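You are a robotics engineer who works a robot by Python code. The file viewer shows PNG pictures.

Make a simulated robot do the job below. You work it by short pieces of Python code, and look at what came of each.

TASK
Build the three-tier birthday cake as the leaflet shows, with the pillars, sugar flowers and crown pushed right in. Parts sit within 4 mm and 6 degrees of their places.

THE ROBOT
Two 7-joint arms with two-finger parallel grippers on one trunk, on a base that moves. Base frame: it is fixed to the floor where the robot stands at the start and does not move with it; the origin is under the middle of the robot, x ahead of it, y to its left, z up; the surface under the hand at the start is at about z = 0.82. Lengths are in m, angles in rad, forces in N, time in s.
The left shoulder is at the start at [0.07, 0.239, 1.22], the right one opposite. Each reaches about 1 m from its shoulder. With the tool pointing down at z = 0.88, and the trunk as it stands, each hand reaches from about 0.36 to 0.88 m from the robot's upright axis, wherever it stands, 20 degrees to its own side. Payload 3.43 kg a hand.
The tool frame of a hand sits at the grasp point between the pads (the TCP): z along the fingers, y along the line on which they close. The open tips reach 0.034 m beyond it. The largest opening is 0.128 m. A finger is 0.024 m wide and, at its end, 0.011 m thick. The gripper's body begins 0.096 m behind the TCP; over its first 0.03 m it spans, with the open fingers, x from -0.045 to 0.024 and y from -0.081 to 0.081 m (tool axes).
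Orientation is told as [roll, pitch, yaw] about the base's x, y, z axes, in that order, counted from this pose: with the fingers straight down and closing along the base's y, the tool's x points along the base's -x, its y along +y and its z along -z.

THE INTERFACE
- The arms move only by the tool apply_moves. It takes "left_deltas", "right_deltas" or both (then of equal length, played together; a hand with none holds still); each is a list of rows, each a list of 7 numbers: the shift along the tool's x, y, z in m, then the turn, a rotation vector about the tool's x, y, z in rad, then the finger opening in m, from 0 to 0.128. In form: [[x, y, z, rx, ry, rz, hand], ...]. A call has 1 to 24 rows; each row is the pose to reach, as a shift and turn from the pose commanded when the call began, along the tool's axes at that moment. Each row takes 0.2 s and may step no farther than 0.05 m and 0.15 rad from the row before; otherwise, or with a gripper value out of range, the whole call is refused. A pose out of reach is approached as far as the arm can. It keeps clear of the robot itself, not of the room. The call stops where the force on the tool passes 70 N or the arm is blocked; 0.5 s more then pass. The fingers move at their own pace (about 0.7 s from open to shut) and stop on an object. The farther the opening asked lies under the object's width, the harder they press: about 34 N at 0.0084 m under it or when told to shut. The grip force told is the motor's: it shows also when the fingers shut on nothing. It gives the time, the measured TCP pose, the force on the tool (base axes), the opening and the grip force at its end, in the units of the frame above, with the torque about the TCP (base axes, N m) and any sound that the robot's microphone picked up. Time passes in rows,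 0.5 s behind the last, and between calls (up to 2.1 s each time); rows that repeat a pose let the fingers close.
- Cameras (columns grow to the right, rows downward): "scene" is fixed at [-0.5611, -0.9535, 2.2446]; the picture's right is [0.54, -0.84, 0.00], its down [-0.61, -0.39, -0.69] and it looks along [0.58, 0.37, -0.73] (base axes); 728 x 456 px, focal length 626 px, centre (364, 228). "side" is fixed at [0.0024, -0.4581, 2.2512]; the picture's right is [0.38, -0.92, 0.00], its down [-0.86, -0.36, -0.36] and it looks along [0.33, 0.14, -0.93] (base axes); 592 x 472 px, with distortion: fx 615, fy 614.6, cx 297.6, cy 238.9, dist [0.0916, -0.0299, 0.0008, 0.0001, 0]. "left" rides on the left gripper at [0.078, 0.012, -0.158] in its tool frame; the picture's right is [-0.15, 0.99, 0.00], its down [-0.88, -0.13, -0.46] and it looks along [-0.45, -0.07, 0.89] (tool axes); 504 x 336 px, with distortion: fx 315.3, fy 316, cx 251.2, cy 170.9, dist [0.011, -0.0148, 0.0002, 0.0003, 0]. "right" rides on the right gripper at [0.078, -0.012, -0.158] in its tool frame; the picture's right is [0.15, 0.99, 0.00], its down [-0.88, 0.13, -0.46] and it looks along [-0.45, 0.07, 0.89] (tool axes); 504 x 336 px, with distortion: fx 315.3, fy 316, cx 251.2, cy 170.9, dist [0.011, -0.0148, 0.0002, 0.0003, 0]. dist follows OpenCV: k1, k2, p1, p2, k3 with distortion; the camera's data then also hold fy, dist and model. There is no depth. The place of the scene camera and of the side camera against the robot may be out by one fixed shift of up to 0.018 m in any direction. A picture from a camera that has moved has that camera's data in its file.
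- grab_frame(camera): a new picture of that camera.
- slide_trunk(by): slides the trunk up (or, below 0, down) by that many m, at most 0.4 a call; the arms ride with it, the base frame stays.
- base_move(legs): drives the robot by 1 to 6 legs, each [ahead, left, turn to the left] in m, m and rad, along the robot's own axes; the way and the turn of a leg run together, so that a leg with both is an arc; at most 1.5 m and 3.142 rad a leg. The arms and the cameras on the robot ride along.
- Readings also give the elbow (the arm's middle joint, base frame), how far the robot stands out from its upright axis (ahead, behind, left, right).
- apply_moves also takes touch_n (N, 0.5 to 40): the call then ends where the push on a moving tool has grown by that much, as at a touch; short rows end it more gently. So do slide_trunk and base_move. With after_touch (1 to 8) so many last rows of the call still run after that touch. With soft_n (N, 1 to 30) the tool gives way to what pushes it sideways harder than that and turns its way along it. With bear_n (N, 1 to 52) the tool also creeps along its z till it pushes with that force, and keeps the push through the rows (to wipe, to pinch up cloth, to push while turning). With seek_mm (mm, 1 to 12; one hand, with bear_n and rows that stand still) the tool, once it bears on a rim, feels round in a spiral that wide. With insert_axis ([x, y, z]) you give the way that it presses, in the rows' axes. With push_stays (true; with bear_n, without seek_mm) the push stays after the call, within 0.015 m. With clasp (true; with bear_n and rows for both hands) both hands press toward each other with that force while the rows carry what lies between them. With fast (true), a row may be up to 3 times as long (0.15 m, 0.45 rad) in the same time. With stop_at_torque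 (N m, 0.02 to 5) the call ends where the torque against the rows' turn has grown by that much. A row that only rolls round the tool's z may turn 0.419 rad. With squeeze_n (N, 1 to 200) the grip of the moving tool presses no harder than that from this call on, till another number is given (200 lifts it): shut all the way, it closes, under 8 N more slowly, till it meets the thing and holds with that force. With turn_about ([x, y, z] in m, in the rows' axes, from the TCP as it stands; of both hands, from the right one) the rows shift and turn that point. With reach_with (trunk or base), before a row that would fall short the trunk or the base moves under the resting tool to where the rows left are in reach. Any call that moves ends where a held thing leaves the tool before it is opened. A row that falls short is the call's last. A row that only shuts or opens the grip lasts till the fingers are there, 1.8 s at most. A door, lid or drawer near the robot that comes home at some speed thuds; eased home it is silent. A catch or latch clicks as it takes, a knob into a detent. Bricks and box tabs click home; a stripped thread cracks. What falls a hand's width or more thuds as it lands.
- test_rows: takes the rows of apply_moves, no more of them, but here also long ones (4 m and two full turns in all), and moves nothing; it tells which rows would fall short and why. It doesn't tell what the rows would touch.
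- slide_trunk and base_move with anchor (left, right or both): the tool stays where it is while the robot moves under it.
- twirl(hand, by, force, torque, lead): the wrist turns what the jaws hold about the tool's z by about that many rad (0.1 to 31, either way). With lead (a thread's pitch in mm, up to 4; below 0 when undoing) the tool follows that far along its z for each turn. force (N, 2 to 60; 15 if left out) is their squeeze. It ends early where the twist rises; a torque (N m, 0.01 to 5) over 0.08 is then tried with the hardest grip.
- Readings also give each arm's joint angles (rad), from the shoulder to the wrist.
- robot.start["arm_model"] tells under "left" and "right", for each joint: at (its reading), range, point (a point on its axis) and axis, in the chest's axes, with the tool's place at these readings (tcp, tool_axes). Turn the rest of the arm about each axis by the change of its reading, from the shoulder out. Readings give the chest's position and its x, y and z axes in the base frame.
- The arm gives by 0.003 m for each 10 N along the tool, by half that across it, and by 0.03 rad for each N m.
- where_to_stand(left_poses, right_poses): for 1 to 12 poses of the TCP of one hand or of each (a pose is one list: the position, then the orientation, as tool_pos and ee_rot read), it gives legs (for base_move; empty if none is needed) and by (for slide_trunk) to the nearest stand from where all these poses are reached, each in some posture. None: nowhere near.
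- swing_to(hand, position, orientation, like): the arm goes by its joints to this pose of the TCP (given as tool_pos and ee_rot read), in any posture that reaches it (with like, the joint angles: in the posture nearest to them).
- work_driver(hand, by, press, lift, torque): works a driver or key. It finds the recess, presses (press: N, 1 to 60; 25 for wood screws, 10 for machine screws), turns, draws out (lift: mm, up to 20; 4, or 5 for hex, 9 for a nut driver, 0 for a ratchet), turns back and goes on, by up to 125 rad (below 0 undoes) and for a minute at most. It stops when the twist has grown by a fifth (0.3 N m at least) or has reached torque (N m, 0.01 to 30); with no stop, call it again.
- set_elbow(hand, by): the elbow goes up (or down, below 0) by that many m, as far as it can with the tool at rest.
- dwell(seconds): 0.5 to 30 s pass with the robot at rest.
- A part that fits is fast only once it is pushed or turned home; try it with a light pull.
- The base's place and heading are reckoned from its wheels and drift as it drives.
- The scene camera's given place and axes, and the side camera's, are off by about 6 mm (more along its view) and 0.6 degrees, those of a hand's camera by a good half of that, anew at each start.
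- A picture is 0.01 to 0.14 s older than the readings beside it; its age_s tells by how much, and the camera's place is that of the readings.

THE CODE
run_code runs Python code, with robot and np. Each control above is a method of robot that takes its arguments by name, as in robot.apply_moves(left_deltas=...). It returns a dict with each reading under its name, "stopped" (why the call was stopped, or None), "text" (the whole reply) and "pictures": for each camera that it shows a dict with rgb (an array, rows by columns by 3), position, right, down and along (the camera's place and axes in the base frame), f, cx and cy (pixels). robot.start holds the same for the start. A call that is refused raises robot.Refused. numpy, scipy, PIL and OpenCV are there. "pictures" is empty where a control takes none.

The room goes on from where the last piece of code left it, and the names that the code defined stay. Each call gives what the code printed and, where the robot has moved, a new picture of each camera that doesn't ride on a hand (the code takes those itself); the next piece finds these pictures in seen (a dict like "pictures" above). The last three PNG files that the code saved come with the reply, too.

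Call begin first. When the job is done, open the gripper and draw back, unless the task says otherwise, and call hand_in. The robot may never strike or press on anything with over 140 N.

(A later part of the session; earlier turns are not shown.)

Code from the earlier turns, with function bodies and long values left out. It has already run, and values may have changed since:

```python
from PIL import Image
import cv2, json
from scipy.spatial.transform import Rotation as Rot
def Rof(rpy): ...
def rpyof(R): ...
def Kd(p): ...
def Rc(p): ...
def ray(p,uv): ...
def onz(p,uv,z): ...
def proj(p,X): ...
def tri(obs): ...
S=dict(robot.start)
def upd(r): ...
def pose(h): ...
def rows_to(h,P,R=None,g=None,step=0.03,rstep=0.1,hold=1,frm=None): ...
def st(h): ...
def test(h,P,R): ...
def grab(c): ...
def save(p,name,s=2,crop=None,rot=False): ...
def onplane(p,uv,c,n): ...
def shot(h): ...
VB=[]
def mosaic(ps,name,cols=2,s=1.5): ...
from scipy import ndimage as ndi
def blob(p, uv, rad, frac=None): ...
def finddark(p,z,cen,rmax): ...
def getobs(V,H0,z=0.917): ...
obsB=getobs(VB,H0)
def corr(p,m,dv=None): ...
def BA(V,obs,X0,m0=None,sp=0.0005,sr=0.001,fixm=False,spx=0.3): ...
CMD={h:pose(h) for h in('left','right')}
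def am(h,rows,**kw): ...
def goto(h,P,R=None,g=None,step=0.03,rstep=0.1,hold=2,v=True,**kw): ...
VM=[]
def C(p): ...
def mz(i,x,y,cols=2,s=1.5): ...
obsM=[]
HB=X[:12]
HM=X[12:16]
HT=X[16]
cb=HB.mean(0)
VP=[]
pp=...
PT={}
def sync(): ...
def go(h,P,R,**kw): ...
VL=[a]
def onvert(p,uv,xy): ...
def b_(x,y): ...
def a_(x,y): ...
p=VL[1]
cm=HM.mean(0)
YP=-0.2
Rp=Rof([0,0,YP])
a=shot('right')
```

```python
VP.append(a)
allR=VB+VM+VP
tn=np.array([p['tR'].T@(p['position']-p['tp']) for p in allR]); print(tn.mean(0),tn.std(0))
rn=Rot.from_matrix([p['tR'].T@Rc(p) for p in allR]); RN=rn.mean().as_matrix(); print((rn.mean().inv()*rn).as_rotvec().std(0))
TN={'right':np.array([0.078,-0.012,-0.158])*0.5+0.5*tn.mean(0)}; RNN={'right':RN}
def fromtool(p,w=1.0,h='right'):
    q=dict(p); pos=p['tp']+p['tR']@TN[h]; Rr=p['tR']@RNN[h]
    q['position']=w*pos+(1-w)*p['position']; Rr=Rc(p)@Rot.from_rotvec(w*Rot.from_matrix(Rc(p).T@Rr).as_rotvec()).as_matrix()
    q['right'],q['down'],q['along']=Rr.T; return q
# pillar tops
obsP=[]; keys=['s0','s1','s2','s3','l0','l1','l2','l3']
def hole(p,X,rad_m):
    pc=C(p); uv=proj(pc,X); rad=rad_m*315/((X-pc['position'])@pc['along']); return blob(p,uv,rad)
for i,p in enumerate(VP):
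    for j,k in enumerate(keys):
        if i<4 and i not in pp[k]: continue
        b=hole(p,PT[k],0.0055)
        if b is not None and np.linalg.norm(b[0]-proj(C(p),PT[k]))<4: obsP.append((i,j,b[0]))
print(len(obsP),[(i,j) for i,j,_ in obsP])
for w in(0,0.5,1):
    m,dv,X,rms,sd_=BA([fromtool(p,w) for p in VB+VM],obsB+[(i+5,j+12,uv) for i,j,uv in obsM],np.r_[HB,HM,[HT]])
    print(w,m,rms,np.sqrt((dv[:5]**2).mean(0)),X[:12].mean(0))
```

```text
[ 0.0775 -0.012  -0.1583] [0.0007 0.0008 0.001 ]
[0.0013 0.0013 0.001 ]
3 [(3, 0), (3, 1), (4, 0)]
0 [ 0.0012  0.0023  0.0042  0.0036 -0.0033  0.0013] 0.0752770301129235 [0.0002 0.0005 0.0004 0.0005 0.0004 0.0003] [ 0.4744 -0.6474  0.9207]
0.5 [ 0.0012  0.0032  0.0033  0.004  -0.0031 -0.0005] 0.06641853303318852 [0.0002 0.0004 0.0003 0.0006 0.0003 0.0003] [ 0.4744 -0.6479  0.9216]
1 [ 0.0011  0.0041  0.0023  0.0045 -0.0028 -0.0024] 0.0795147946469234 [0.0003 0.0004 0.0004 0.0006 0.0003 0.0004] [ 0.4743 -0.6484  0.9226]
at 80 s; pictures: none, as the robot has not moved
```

```python
def blob(p,uv,rad,out=None,chk=True):
    g=p['rgb'].astype(float)@np.array([.3,.5,.2]); c=np.array(uv,float)
    for it in range(4):
        ang=np.linspace(0,2*np.pi,32,endpoint=False); rr=np.arange(0,(rad*1.7+2.5) if out is None else out,0.1)
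        xs=c[0]+np.outer(np.cos(ang),rr); ys=c[1]+np.outer(np.sin(ang),rr)
        if xs.min()<0 or ys.min()<0 or xs.max()>g.shape[1]-1 or ys.max()>g.shape[0]-1: return None
        v=ndi.map_coordinates(g,[ys,xs],order=3); bg=np.median(v[:,-8:])
        if chk and it>0 and np.any(v[:,-1]<0.8*bg): return None
        E=[]
        for i in range(len(ang)):
            d=np.gradient(ndi.gaussian_filter1d(v[i],3)); d[rr<rad*0.35]=0; j=np.argmax(d); E.append([xs[i,j],ys[i,j]])
        (cx,cy),(a,b),th=cv2.fitEllipse(np.array(E,np.float32)); c=np.array([cx,cy])
    return c,max(a,b)
def phole(p,X,pc=None):
    if pc is None: pc=C(p)
    uv=proj(pc,X); s=315/((X-pc['position'])@pc['along']); return blob(p,uv,0.0055*s,out=0.0085*s,chk=False),s
obsP=[]
for i,p in enumerate(VP):
    for j,k in enumerate(keys):
        if i<4 and i not in pp[k]: continue
        b,s=phole(p,PT[k])
        if b is not None and np.linalg.norm(b[0]-proj(C(p),PT[k]))<4 and 0.008<b[1]/s<0.014: obsP.append((i,j,b[0])); print(i,k,round(b[1]/s,4),end='; ')
V=[fromtool(p,0.5) for p in VB+VM+VP]
m,dv,X,rms,sd_=BA(V,obsB+[(i+5,j+12,uv) for i,j,uv in obsM]+[(i+9,j+17,uv) for i,j,uv in obsP],np.r_[HB,HM,[HT],[PT[k] for k in keys]])
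print();print(m,sd_[:6],rms);print(dv[9:]);print(X)
MR=m.copy();HB=X[:12];HM=X[12:16];HT=X[16]
for j,k in enumerate(keys): PT[k]=X[17+j]
MM={'right':MR}
def C(p,h='right'): return corr(fromtool(p,0.5,h),MM[h]) if 'tp' in p else corr(p,MM[h])
def toolcam(p,h='right'):
    q=dict(p); q['position']=TN[h].copy(); q['right'],q['down'],q['along']=RNN[h].T; return corr(q,MM[h])
def bestpose(p,h='right'):
    q=fromtool(p,0.5,h); R=Rc(q)@RNN[h].T; return q['position']-R@TN[h],R
b,s=phole(VP[4],PT['l0']); print(onz(C(VP[4]),b[0],PT['l0'][2]),bestpose(VP[4])[0])
```

```text
0 s0 0.0126; 0 s1 0.0107; 0 s3 0.0116; 0 l0 0.0114; 0 l1 0.011; 0 l2 0.0112; 2 s1 0.0118; 2 s2 0.0113; 2 s3 0.0128; 2 l0 0.0114; 2 l1 0.0111; 2 l2 0.0108; 2 l3 0.0106; 3 s0 0.0111; 3 s1 0.0115; 3 s2 0.0118; 3 s3 0.0123; 3 l0 0.0111; 3 l1 0.0123; 3 l2 0.011; 3 l3 0.0116; 4 s0 0.0117; 4 s1 0.0122; 4 s2 0.0126; 4 l0 0.0133; 4 l1 0.0111; 4 l2 0.0119; 
[ 0.0007  0.0029  0.0029  0.0028 -0.0015 -0.0013] [0.0009 0.0014 0.0025 0.0026 0.0025 0.0029] 0.1607540398733695
[[ 0.0001 -0.      0.0004 -0.0002 -0.0005  0.0001]
 [ 0.     -0.     -0.      0.      0.      0.    ]
 [ 0.0001  0.0001 -0.0003  0.      0.      0.0004]
 [ 0.0001  0.0003  0.0001  0.0004 -0.0001  0.0004]
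 [-0.0004 -0.0003 -0.0002 -0.0001  0.0003 -0.0009]]
[[ 0.4252 -0.6792  0.9219]
 [ 0.4432 -0.5989  0.9216]
 [ 0.5234 -0.6168  0.9217]
 [ 0.5054 -0.6971  0.9217]
 [ 0.3748 -0.6256  0.9219]
 [ 0.4197 -0.5617  0.922 ]
 [ 0.4965 -0.548   0.9218]
 [ 0.5607 -0.593   0.9218]
 [ 0.574  -0.6702  0.922 ]
 [ 0.529  -0.7343  0.922 ]
 [ 0.452  -0.7478  0.9219]
 [ 0.3881 -0.7028  0.9217]
 [ 0.5626 -0.215   0.9237]
 [ 0.6136 -0.2074  0.9248]
 [ 0.6219 -0.2587  0.9237]
 [ 0.5706 -0.2665  0.9231]
 [ 0.4603 -0.3647  0.9109]
 [ 0.635  -0.051   0.9559]
 [ 0.6469  0.0073  0.9563]
 [ 0.6587  0.066   0.9566]
 [ 0.6706  0.125   0.9564]
 [ 0.7037 -0.0651  0.981 ]
 [ 0.7156 -0.0063  0.9809]
 [ 0.727   0.0521  0.9817]
 [ 0.7389  0.1108  0.9818]]
[ 0.7045 -0.0638  0.981 ] [ 0.7016 -0.0664  1.0336]
at 80 s; pictures: none, as the robot has not moved
```

```python
def rel(h,d,R=None,**kw):
    kw.setdefault('v',False); return goto(h,CMD[h][0]+np.array(d,float),R,**kw)
def goabs(h,P,R=None,**kw):
    kw.setdefault('v',False); go(h,np.array(P,float),CMD[h][1] if R is None else R,**kw)
    e=np.array(P)-pose(h)[0]
    if np.linalg.norm(e)>0.0025: rel(h,e)
def grip(h,g,n=5,**kw): return am(h,[[0,0,0,0,0,0,g]]*n,**kw)
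def over_pillar(k,h='right'):
    p=shot(h); pc=C(p,h); b,s=phole(p,PT[k],pc); X=onz(pc,b[0],PT[k][2]); tp,_=bestpose(p,h)
    print(k,'dia',round(b[1]/s,4),'seen',X,'d mm',np.round((X-tp)*1000,1)); return X,tp,p
X,tp,p=over_pillar('l0')
rel('right',(X-tp)*[1,1,0]+[0,0,-0.015],step=0.01)
X,tp,p=over_pillar('l0')
rel('right',X-tp+[0,0,-0.008],step=0.01); print(st('right'))
X,tp,p=over_pillar('l0')
save(p,'a.png',3)
```

```text
l0 dia 0.0132 seen [ 0.7045 -0.0638  0.981 ] d mm [  2.9   2.6 -52.7]
l0 dia 0.013 seen [ 0.704  -0.0646  0.981 ] d mm [  0.4  -0.8 -37.5]
right p=[ 0.7057 -0.0649  0.9738] rpy=[ 0.    -0.001 -0.199] F=[0.1, 0.2, 1.0] T=[-0.01, 0.02, -0.01] w=0.05 gf=0.1 t=82.5 stop=None
l0 dia 0.0126 seen [ 0.7049 -0.0647  0.981 ] d mm [-1.4 -0.4  7. ]
at 83 s; pictures: scene, side, a.png
```

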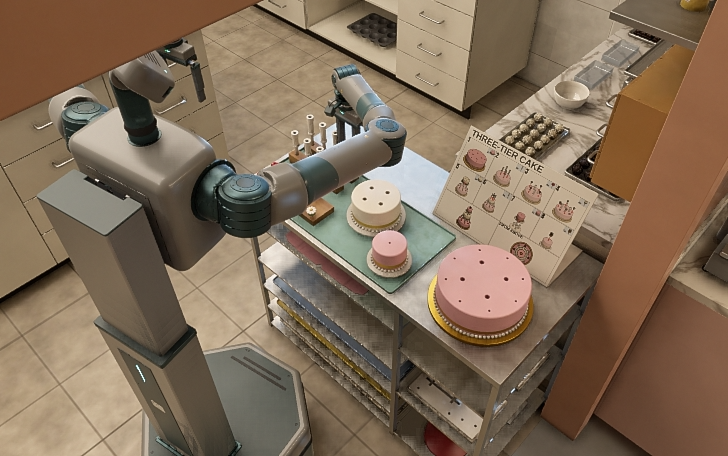

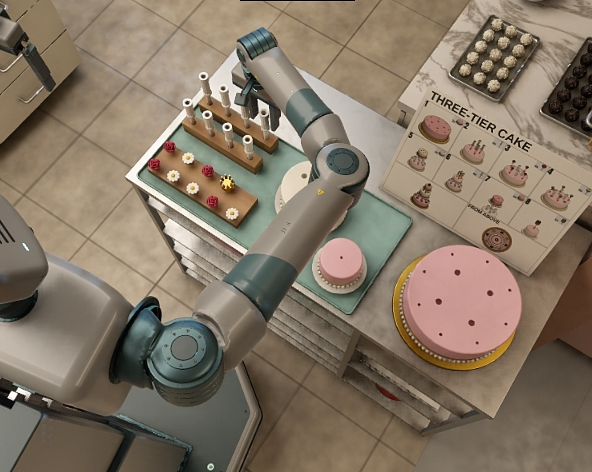

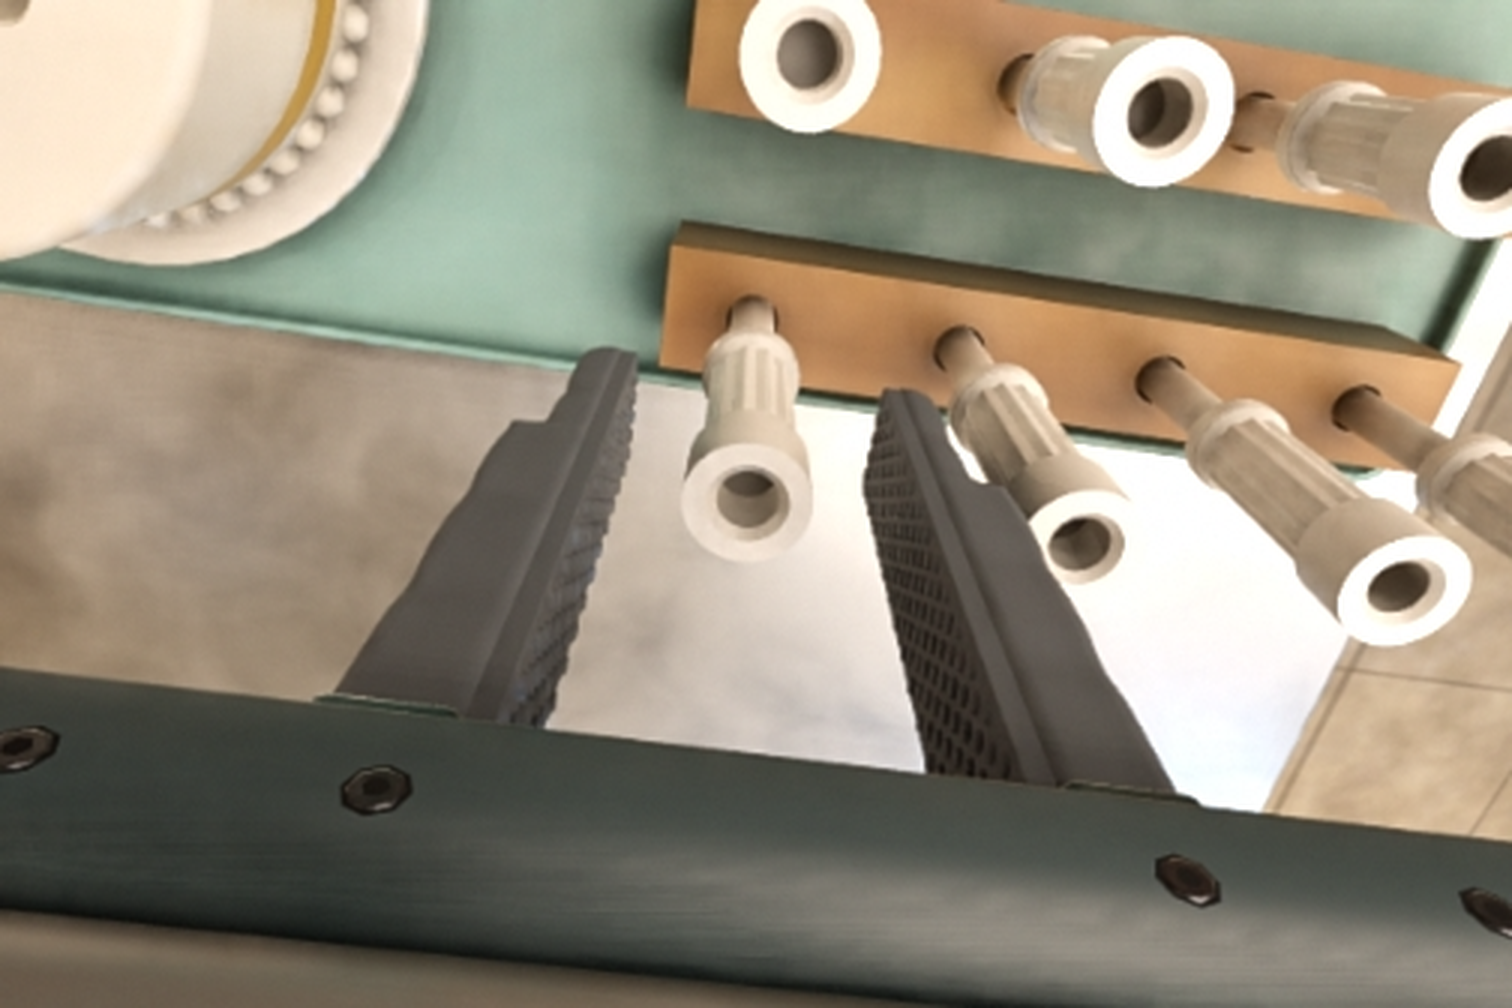

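```python
rel('right',[-0.001,0,0],hold=1)
pg0=shot('right')
grip('right',0.0,n=7,squeeze_n=30); print(st('right'))
pg1=shot('right')
rel('right',[0,0,0.015],step=0.004); print(st('right'))
rel('right',[0,0,0.04],step=0.008); print(st('right'))
pg2=shot('right')
rel('right',[0,0,0.10],step=0.02); print(st('right'))
pg3=shot('right')
def crops(ps,box,name,s=5):
    ims=[cv2.resize(p['rgb'][box[1]:box[3],box[0]:box[2]],None,fx=s,fy=s,interpolation=cv2.INTER_CUBIC) for p in ps]
    Image.fromarray(np.hstack(ims)).save(name)
crops([pg0,pg1,pg2,pg3],(212,60,292,200),'a.png',5)
```

```text
right p=[ 0.7056 -0.0648  0.9725] rpy=[-0.006  0.    -0.199] F=[-0.2, -0.2, 0.2] T=[0.04, -0.05, -0.01] w=0.022 gf=27.4 t=85.4 stop=None
right p=[ 0.7046 -0.0658  0.9868] rpy=[-0.006  0.    -0.201] F=[-1.1, -0.3, 0.1] T=[-0.01, 0.01, -0.01] w=0.022 gf=27.5 t=86.7 stop=None
right p=[ 0.7025 -0.064   1.0272] rpy=[-0.006  0.    -0.201] F=[0.8, 0.1, 0.1] T=[0.02, 0.0, 0.0] w=0.022 gf=27.8 t=88.4 stop=None
right p=[ 0.7022 -0.063   1.1284] rpy=[-0.006  0.    -0.201] F=[0.3, 0.7, -0.6] T=[-0.02, 0.0, -0.04] w=0.022 gf=27.4 t=90.1 stop=None
at 90 s; pictures: scene, side, a.png
```

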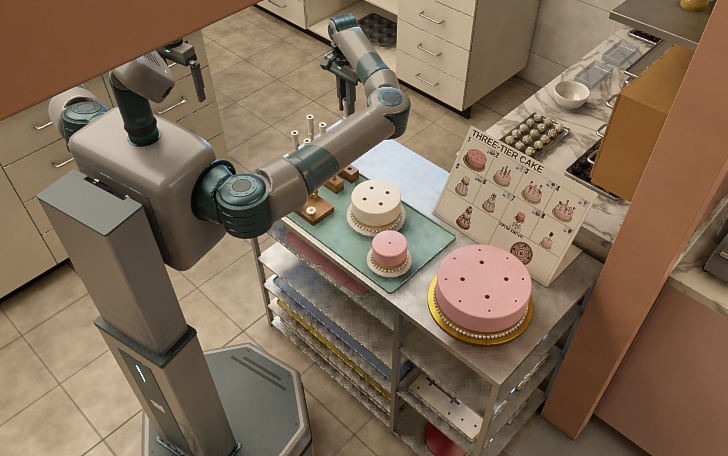

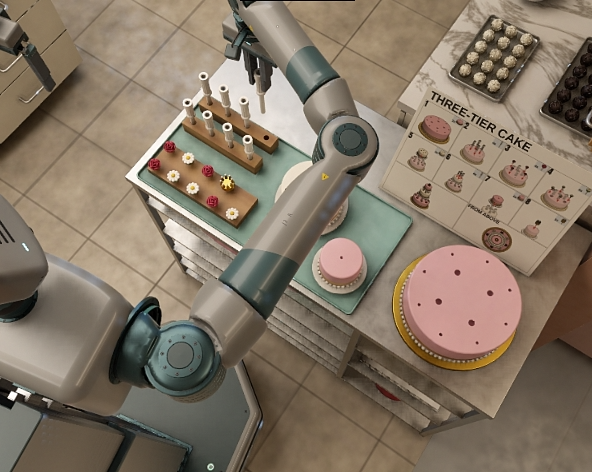

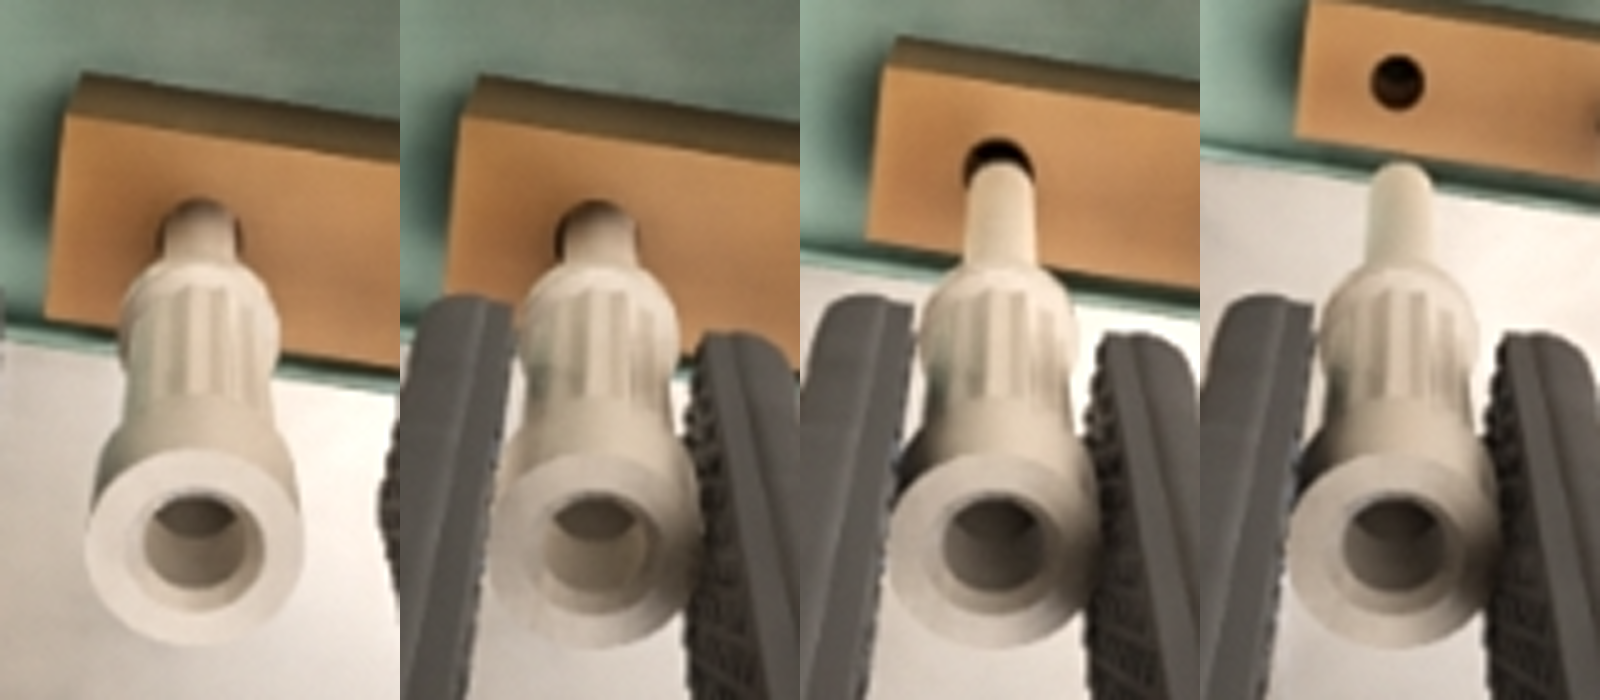

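```python
tc=toolcam(pg3)
def onx(tc,uv,x):
    o,v=ray(tc,uv); return o+v*(x-o[0])/v[0]
for x in (0.003,0.004,0.005,0.006): print(x,onx(tc,(251.8,92.3),x))
print('top',onz(tc,(250.3,168.5),-0.008), 'collar',onx(tc,(252,112.3),0.0115))
go('right',CMD['right'][0]+[0,0,0.05],Rp,v=False)
goabs('right',np.r_[HB[2][:2],1.18],Rp)
goabs('right',np.r_[HB[2][:2],1.10],Rp); print(st('right'))
a=shot('right'); save(a,'a.png',3)
for uv,d,X in finddark(a,HB[0,2],cb[:2],0.12):
    X=onz(C(a),uv,HB[0,2]); j=np.linalg.norm(HB-X,axis=1).argmin(); print(j,np.round((X-HB[j])*1000,1))
```

```text
0.003 [ 0.003  -0.0002  0.1542]
0.004 [ 0.004  -0.0004  0.1498]
0.005 [ 0.005  -0.0005  0.1454]
0.006 [ 0.006  -0.0007  0.1411]
top [ 0.0004 -0.0006 -0.008 ] collar [ 0.0115 -0.0013  0.0572]
right p=[ 0.5231 -0.6163  1.0986] rpy=[ 0.    -0.002 -0.198] F=[-0.3, 1.0, -0.9] T=[0.02, 0.0, 0.0] w=0.022 gf=27.1 t=99.1 stop=None
10 [-0.2 -0.2 -0. ]
6 [-0.5 -0.6  0.1]
3 [-0.4 -0.2  0.2]
2 [-1.5 -0.3  0.2]
9 [-0.3 -0.2 -0.1]
at 99 s; pictures: scene, side, a.png
```

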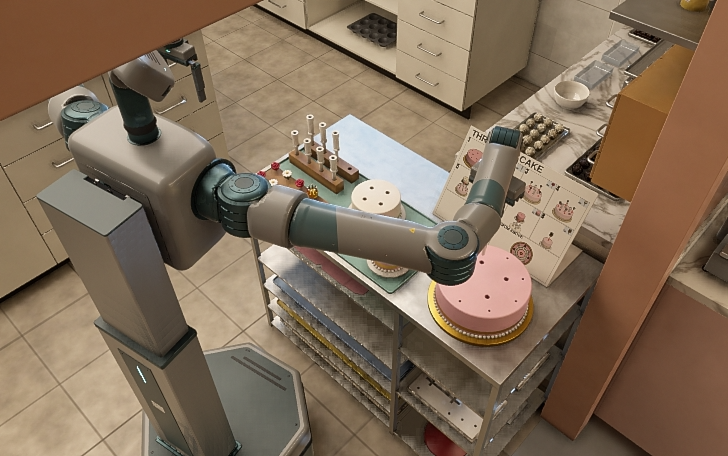

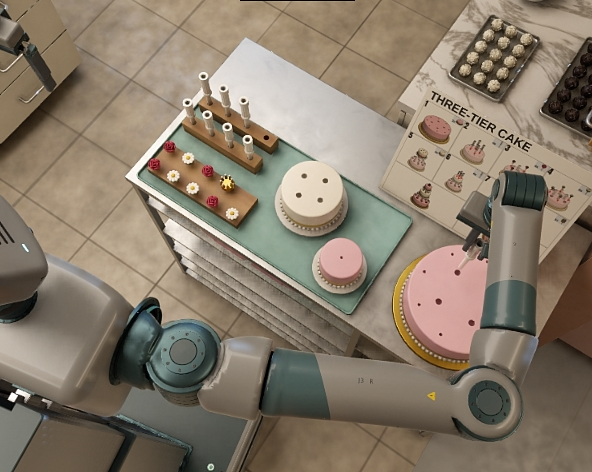

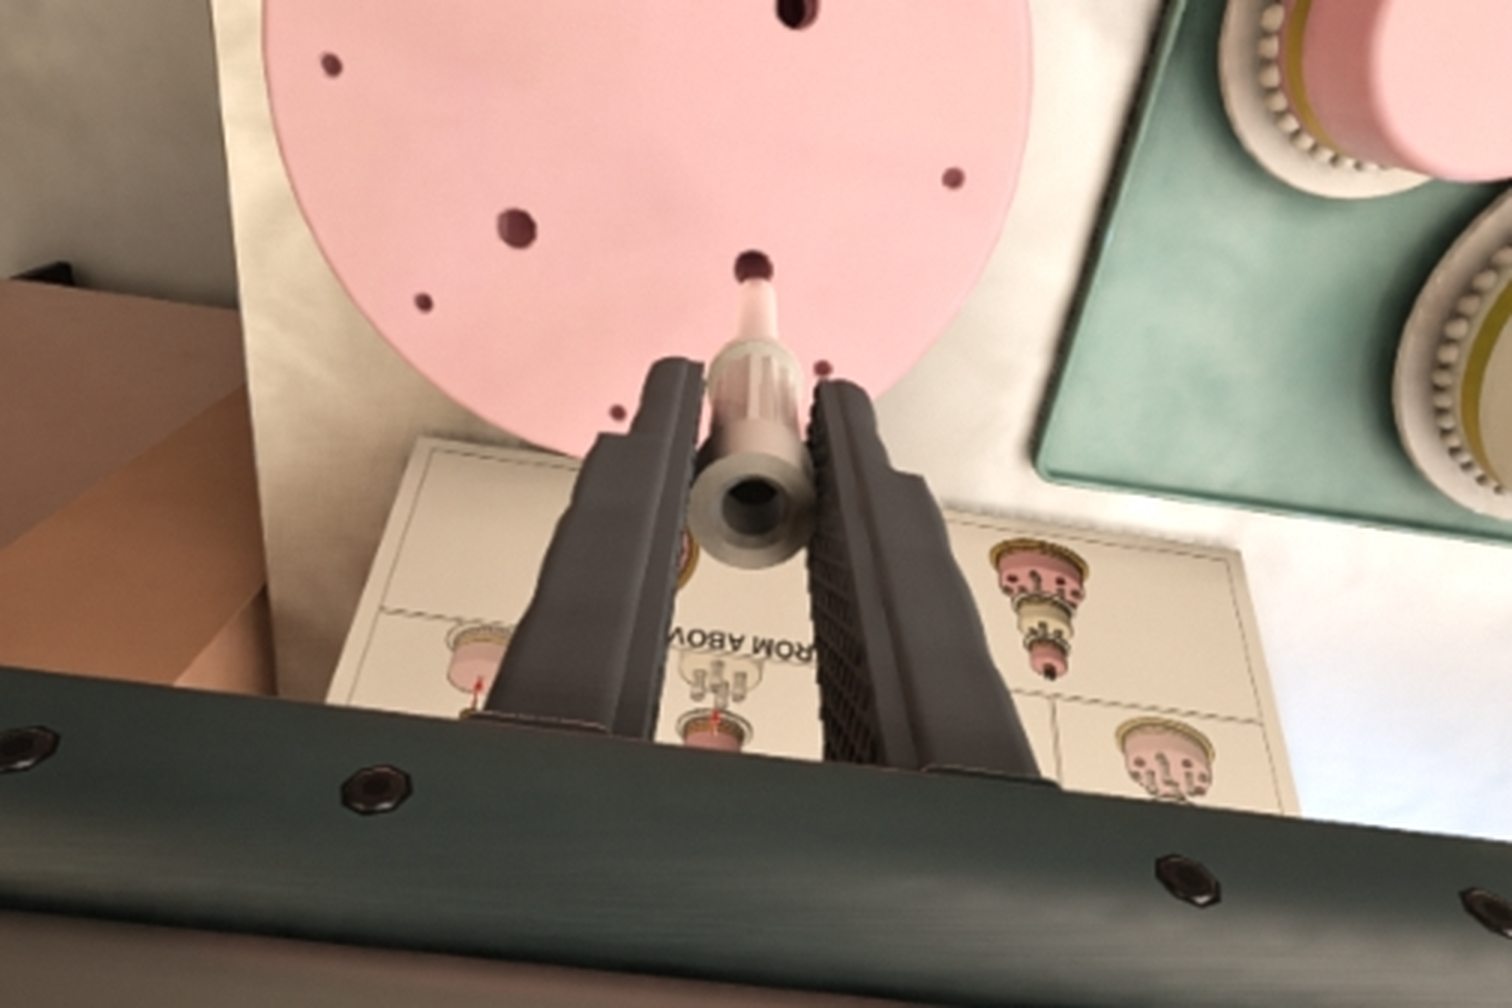

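```python
def cake_off(p,H,skip=(),h='right',rm=None,v=False):
    pc=C(p,h); D=[]
    for j,X in enumerate(H):
        if j in skip: continue
        r_=(0.007 if j<4 else 0.0036) if rm is None else rm
        z=(X-pc['position'])@pc['along']; uv=proj(pc,X); s=315/z
        b=blob(p,uv,r_*s)
        if b is None or not(1.6*r_<b[1]/s<2.5*r_): continue
        d=onz(pc,b[0],X[2])-X
        if np.linalg.norm(d)<0.004: D.append(d); v and print(j,np.round(d*1000,1))
    return (np.median(D,0) if D else np.zeros(3)),len(D)
def align(j,tip,clear,H=None,skip=(),h='right',rm=None,move=True):
    H=HB if H is None else H
    p=shot(h); off,n=cake_off(p,H,set(skip)|{j},h,rm); tp,R=bestpose(p,h); d=H[j]+off+[0,0,clear]-(tp+R@np.array(tip))
    print('align n',n,'off',np.round(off*1000,1),'d',np.round(d*1000,1))
    if move: rel(h,d,step=0.01)
    return p,d
TIP=[0.0,-0.0005,0.146]
align(2,TIP,0.006); a,d=align(2,TIP,0.006,move=False)
if np.linalg.norm(d[:2])>0.0006: rel('right',d*[1,1,0])
a=shot('right')
r=rel('right',[0,0,-0.02],step=0.003,touch_n=3); print(st('right'))
b=shot('right'); crops([a,b],(212,60,292,200),'a.png',7)
```

```text
align n 4 off [-0.4 -0.3  0. ] d [ -0.5  -0.6 -25.2]
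align n 4 off [0.5 0.4 0. ] d [0.1 0.1 0.8]
right p=[ 0.5229 -0.6164  1.0524] rpy=[-0.004  0.    -0.198] F=[-0.6, -1.5, 0.8] T=[-0.11, 0.02, -0.02] w=0.022 gf=27.1 t=102.1 stop=None
at 102 s; pictures: scene, side, a.png
```

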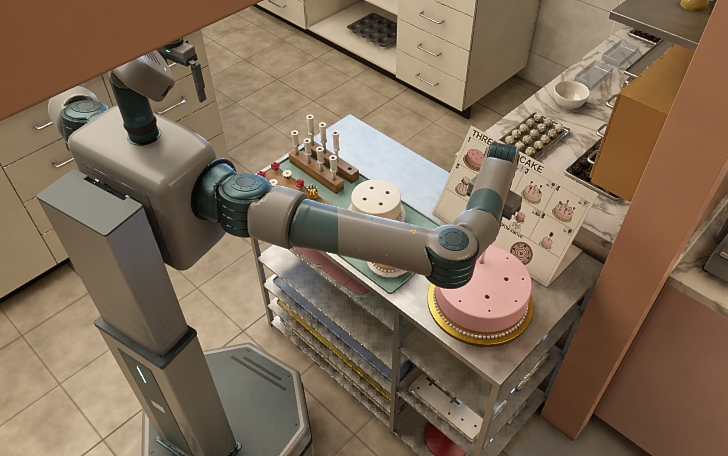

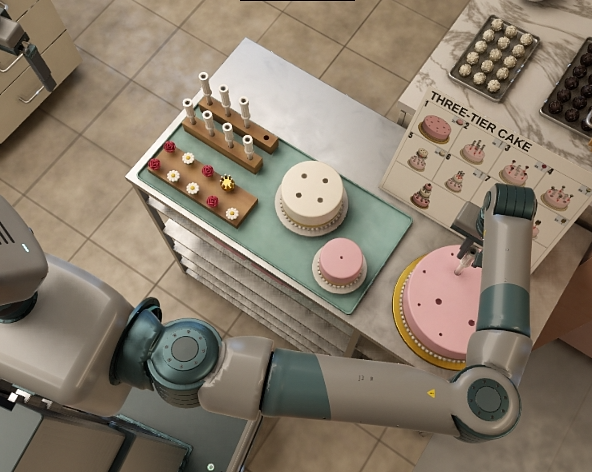

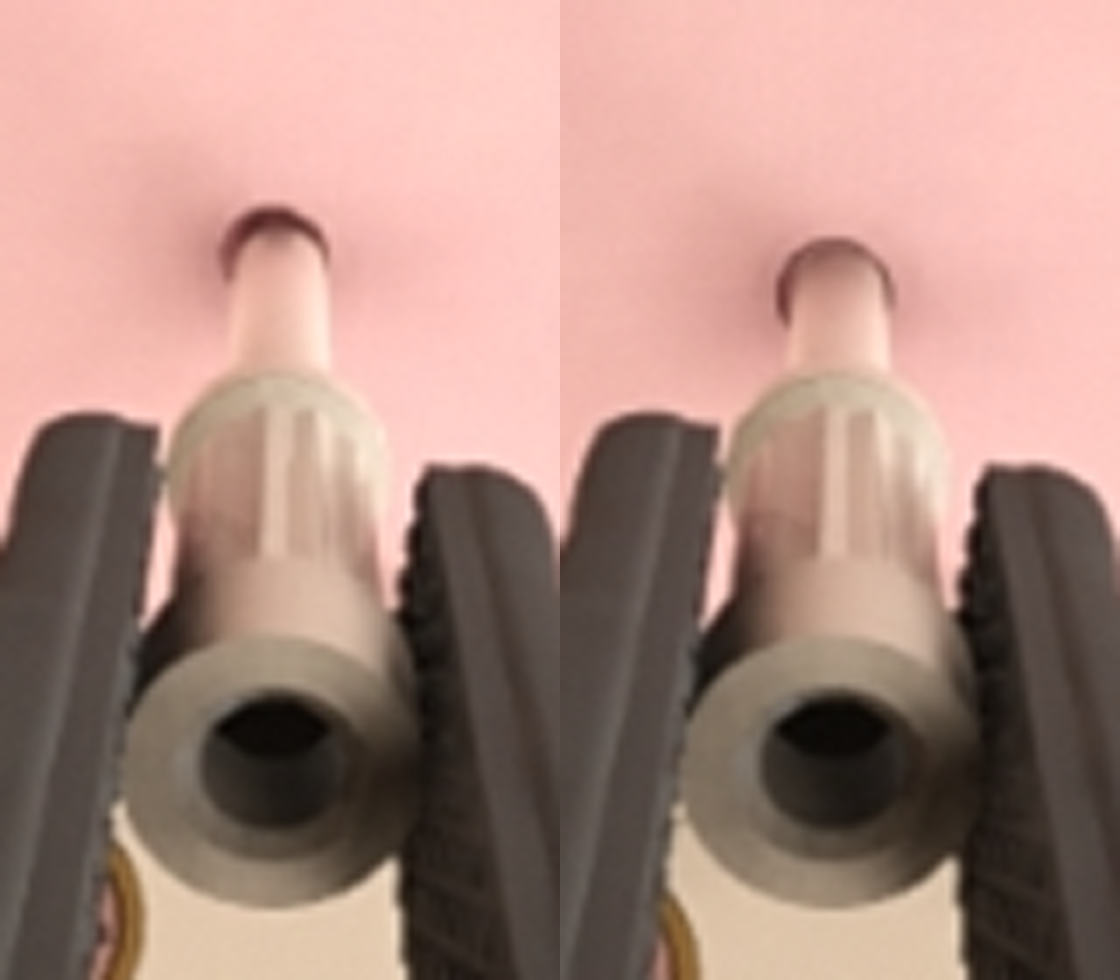

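```python
for i in range(8):
    r=rel('right',[0,0,-0.01],step=0.003,touch_n=8); print(st('right'))
    if r['stopped'] or S['right_ft_force'][2]>12: break
b=shot('right'); crops([b],(182,60,322,200),'a.png',6)
```

```text
right p=[ 0.5231 -0.6165  1.0429] rpy=[ 0.    -0.002 -0.198] F=[0.1, 0.2, -0.7] T=[0.02, -0.02, -0.03] w=0.022 gf=27.3 t=103.5 stop=None
right p=[ 0.5254 -0.616   1.0317] rpy=[-0.002 -0.002 -0.198] F=[-0.3, 0.7, -1.0] T=[-0.02, 0.01, -0.03] w=0.022 gf=27.8 t=104.9 stop=None
right p=[ 0.524  -0.6155  1.0221] rpy=[-0.004 -0.002 -0.198] F=[-0.6, -1.4, -0.6] T=[-0.07, 0.05, 0.02] w=0.022 gf=27.0 t=106.3 stop=None
right p=[ 0.523  -0.6152  1.0126] rpy=[-0.006 -0.005 -0.198] F=[-0.2, -2.1, 0.1] T=[-0.19, 0.05, 0.02] w=0.022 gf=27.4 t=107.7 stop=None
right p=[ 0.5242 -0.6168  1.0023] rpy=[-0.006 -0.001 -0.197] F=[-1.1, -0.9, 0.4] T=[-0.09, 0.02, 0.01] w=0.022 gf=27.1 t=109.1 stop=None
right p=[ 0.5237 -0.617   0.9937] rpy=[-0.004 -0.003 -0.197] F=[0.0, -1.3, -0.8] T=[-0.07, 0.04, 0.01] w=0.022 gf=27.2 t=110.5 stop=None
  >> heard: snap
right p=[ 0.5227 -0.6172  0.9839] rpy=[-0.006 -0.003 -0.199] F=[-0.2, -4.0, 2.2] T=[-0.05, 0.02, -0.03] w=0.022 gf=27.1 t=111.9 stop=None
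  >> stopped in row 4 (right hand): the force on the tool changed by as much as was asked; the commanded pose now lies on the row's line, as far along as the tool got
right p=[ 0.5228 -0.6175  0.9838] rpy=[-0.002 -0.005 -0.2  ] F=[-0.9, -2.3, 1.4] T=[0.0, -0.01, -0.01] w=0.022 gf=27.8 t=113.1 stop=stopped in row 4 (right hand): the force on the tool changed by as much as was asked; the commanded pose now lies on the row's line, as far along as the tool got
at 113 s; pictures: scene, side, a.png
```

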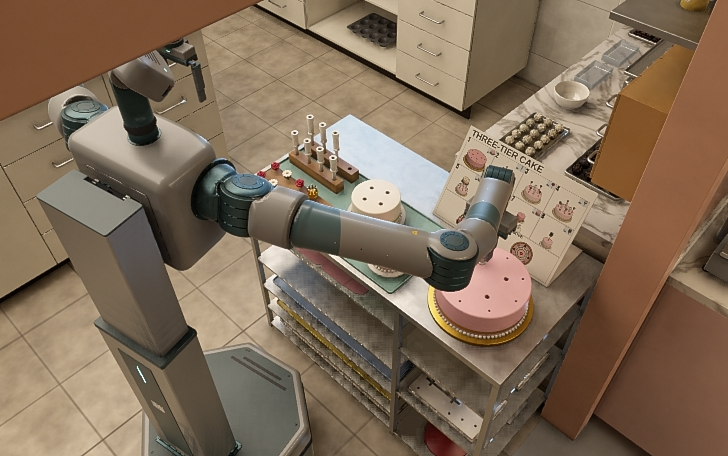

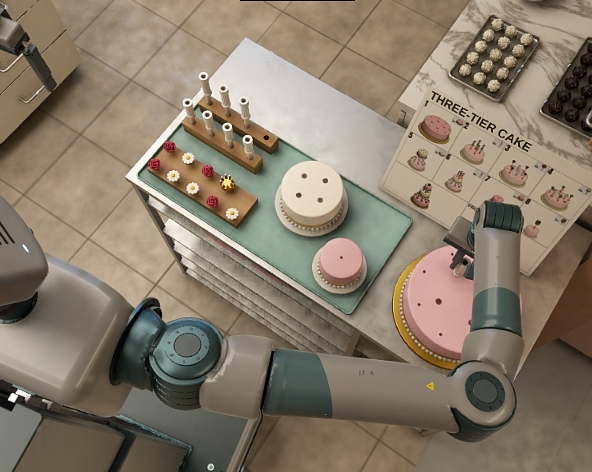

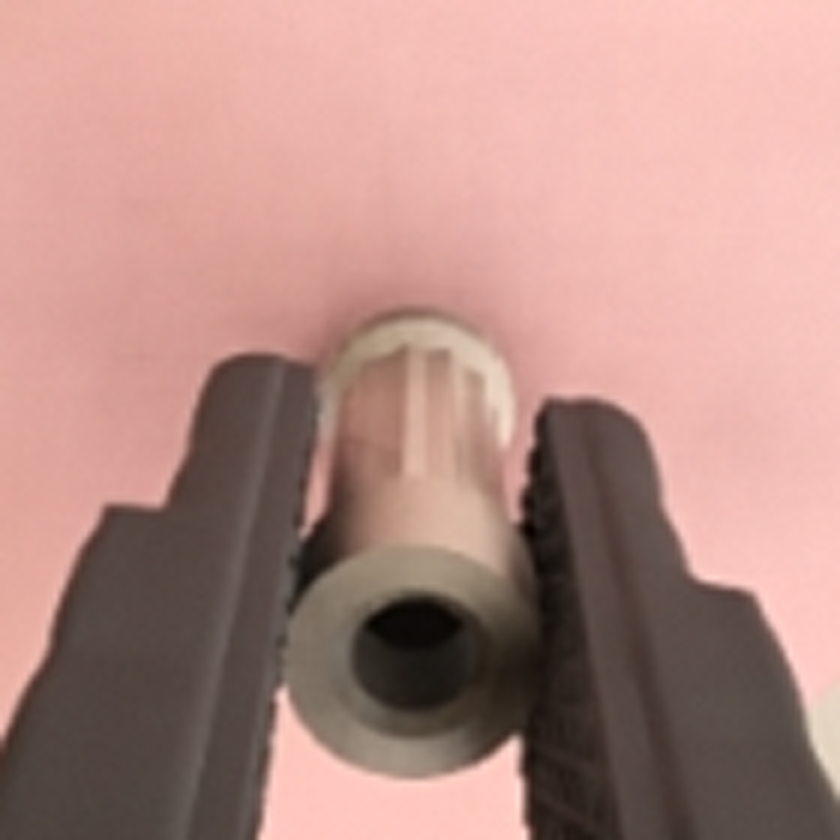

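```python
r=rel('right',[0,0,0.002],step=0.001,hold=3); print(st('right'))
r=rel('right',[0,0,-0.002],step=0.001,hold=2); print(st('right'))
grip('right',0.045); rel('right',[0,0,0.09],step=0.015)
a=shot('right'); save(a,'a.png',3)
pc=C(a)
for z in(0.988,0.992,0.996):
    b,s=phole(a,np.r_[HB[2][:2],0.992],pc); print(z,onz(pc,b[0],z)-HB[2])
print(cake_off(a,HB,{2},v=True))
```

```text
right p=[ 0.5228 -0.6175  0.9838] rpy=[-0.002 -0.005 -0.2  ] F=[1.4, -2.4, -2.7] T=[-0.02, -0.04, -0.02] w=0.022 gf=27.4 t=114.4 stop=None
right p=[ 0.5228 -0.6175  0.9838] rpy=[-0.002 -0.005 -0.2  ] F=[0.4, -3.1, -0.9] T=[-0.01, -0.03, -0.01] w=0.022 gf=27.7 t=115.5 stop=None
0.988 [ 0.0015 -0.      0.0663]
0.992 [0.0003 0.0001 0.0703]
0.996 [-0.001   0.0002  0.0743]
3 [ 0.6 -0.4  0. ]
6 [ 0.3 -0.4  0. ]
7 [ 0.4 -0.3  0. ]
9 [ 0.7 -0.4  0. ]
10 [ 0.9 -0.4  0. ]
(array([ 0.0006, -0.0004,  0.    ]), 5)
at 119 s; pictures: scene, side, a.png
```

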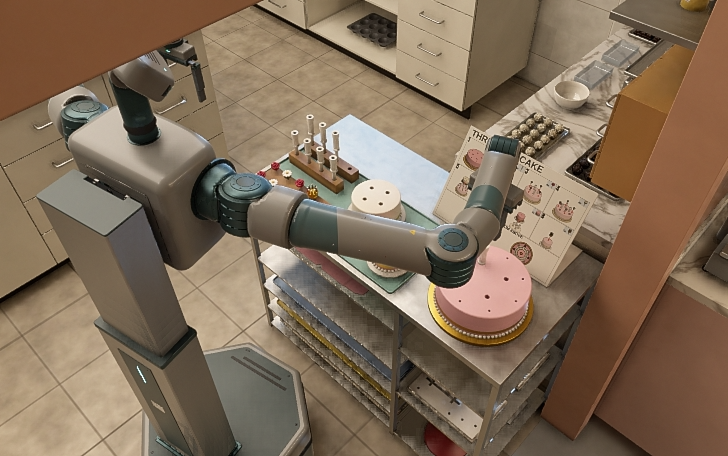

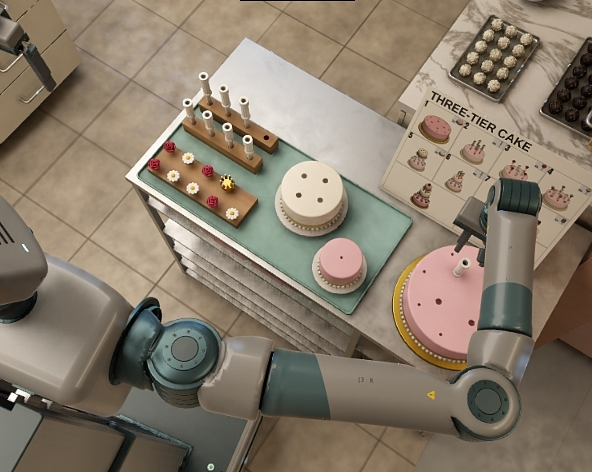

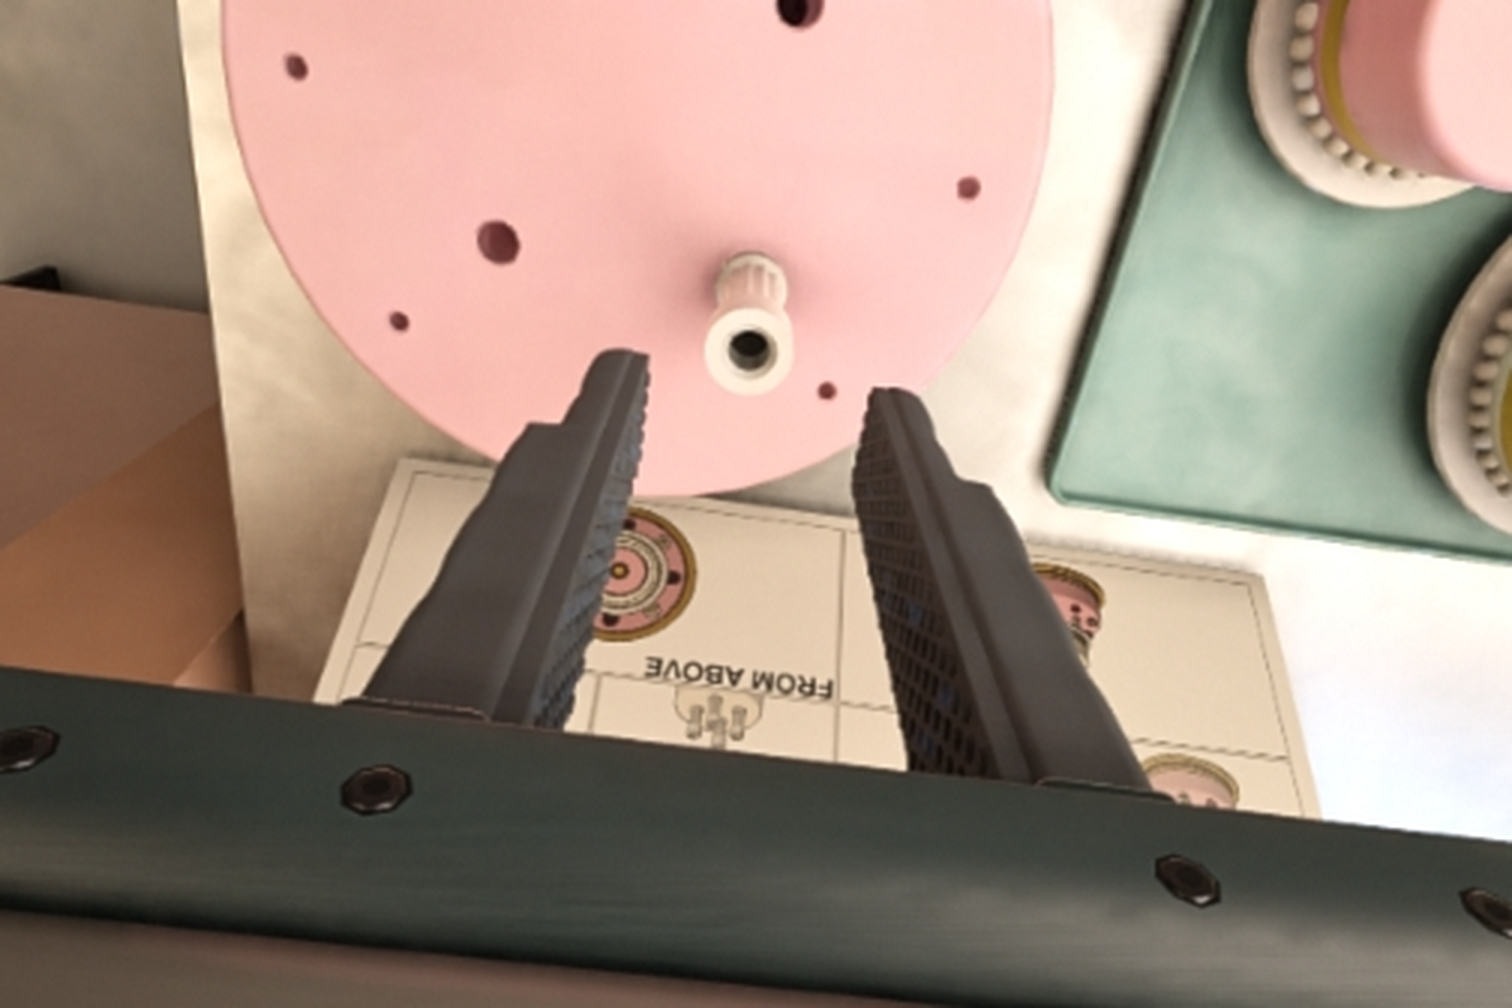

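```python
def pick_pillar(k,R,h='right',ztrav=1.12,dz=-0.008,lift=0.18):
    p0=pose(h)[0]
    if p0[2]<ztrav-0.005: goabs(h,np.r_[p0[:2],ztrav],g=0.048)
    goabs(h,np.r_[PT[k][:2],max(ztrav,PT[k][2]+0.07)],R,g=0.048,step=0.04)
    goabs(h,PT[k]+[0,0,0.05])
    X,tp,p=over_pillar(k,h); assert np.linalg.norm((X-PT[k])[:2])<0.005
    rel(h,X-tp+[0,0,dz],step=0.012)
    X,tp,p=over_pillar(k,h)
    d=(X-tp)*[1,1,0]; assert np.linalg.norm(d)<0.004
    if np.linalg.norm(d)>0.0006: rel(h,d)
    grip(h,0.0,n=7,squeeze_n=30); print(st(h)); assert 0.019<S[h+'_width']<0.025
    rel(h,[0,0,0.045],step=0.008,hold=0); rel(h,[0,0,lift-0.045],step=0.03); assert 0.019<S[h+'_width']<0.025
    return shot(h)
def push_home(h,zseat,tn=10):
    z=pose(h)[0][2]; txt=''
    if z-zseat>0.012:
        r=rel(h,[0,0,-(z-zseat-0.008)],step=0.004,touch_n=6,hold=1); txt+=r['text']
        if r['stopped']: print('EARLY',st(h)); return False
    r=rel(h,[0,0,-0.016],step=0.002,touch_n=tn); txt+=r['text']; print(st(h)[:130])
    return 'snap' in txt
def pulltest(h,g=0.045,up=0.09):
    z0=pose(h)[0][2]
    rel(h,[0,0,0.003],step=0.001,hold=3); print('pull Fz',S[h+'_ft_force'][2],'dz mm',round((pose(h)[0][2]-z0)*1000,1))
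    rel(h,[0,0,-0.003],step=0.0015,hold=1)
    grip(h,g); rel(h,[0,0,up],step=0.015)
def put_pillar(j,skip,R):
    goabs('right',np.r_[HB[j][:2],1.17],R,step=0.04); goabs('right',np.r_[HB[j][:2],1.095])
    align(j,TIP,0.006,skip=skip); a,d=align(j,TIP,0.006,skip=skip,move=False)
    if np.linalg.norm(d[:2])>0.0005: rel('right',d*[1,1,0])
    a=shot('right')
    r=rel('right',[0,0,-0.02],step=0.003,touch_n=3); print(st('right')[:130]); b=shot('right')
    if r['stopped']: return [a,b],False
    ok=push_home('right',0.984); c=shot('right')
    return [a,b,c],ok
g=pick_pillar('l1',Rp)
ims,ok=put_pillar(3,{2},Rp); print(ok); crops([g]+ims,(212,60,292,200),'a.png',5)
if ok: pulltest('right')
```

```text
l1 dia 0.0127 seen [ 0.7156 -0.0061  0.9809] d mm [  0.9  -0.2 -50.6]
l1 dia 0.0132 seen [ 0.7157 -0.0061  0.9809] d mm [-0.6 -2.3  8.2]
right p=[ 0.7152 -0.0055  0.9719] rpy=[-0.005 -0.001 -0.2  ] F=[0.7, -0.2, 0.0] T=[-0.03, 0.0, 0.01] w=0.0219 gf=29.7 t=131.4 stop=None
align n 3 off [0.6 0.  0. ] d [  0.5   1.6 -21.9]
align n 3 off [0.6 0.9 0. ] d [-0.2 -0.7  0.4]
right p=[ 0.5058 -0.6973  1.0552] rpy=[ 0.    -0.001 -0.198] F=[-0.5, 0.3, 0.5] T=[0.09, -0.01, -0.01] w=0.0219 gf=29.4 t=145.9 st
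  >> heard: snap | stopped in row 9 (right hand): the force on the tool changed by as much as was asked; the commanded pose now lies on the row's line, as far along as the tool got
right p=[ 0.5052 -0.6964  0.9831] rpy=[ 0.    -0.003 -0.2  ] F=[-2.8, 0.7, 1.9] T=[0.02, -0.04, -0.01] w=0.0219 gf=29.4 t=152.1 st
True
pull Fz -3.4 dz mm 0.0
at 158 s; pictures: scene, side, a.png
```

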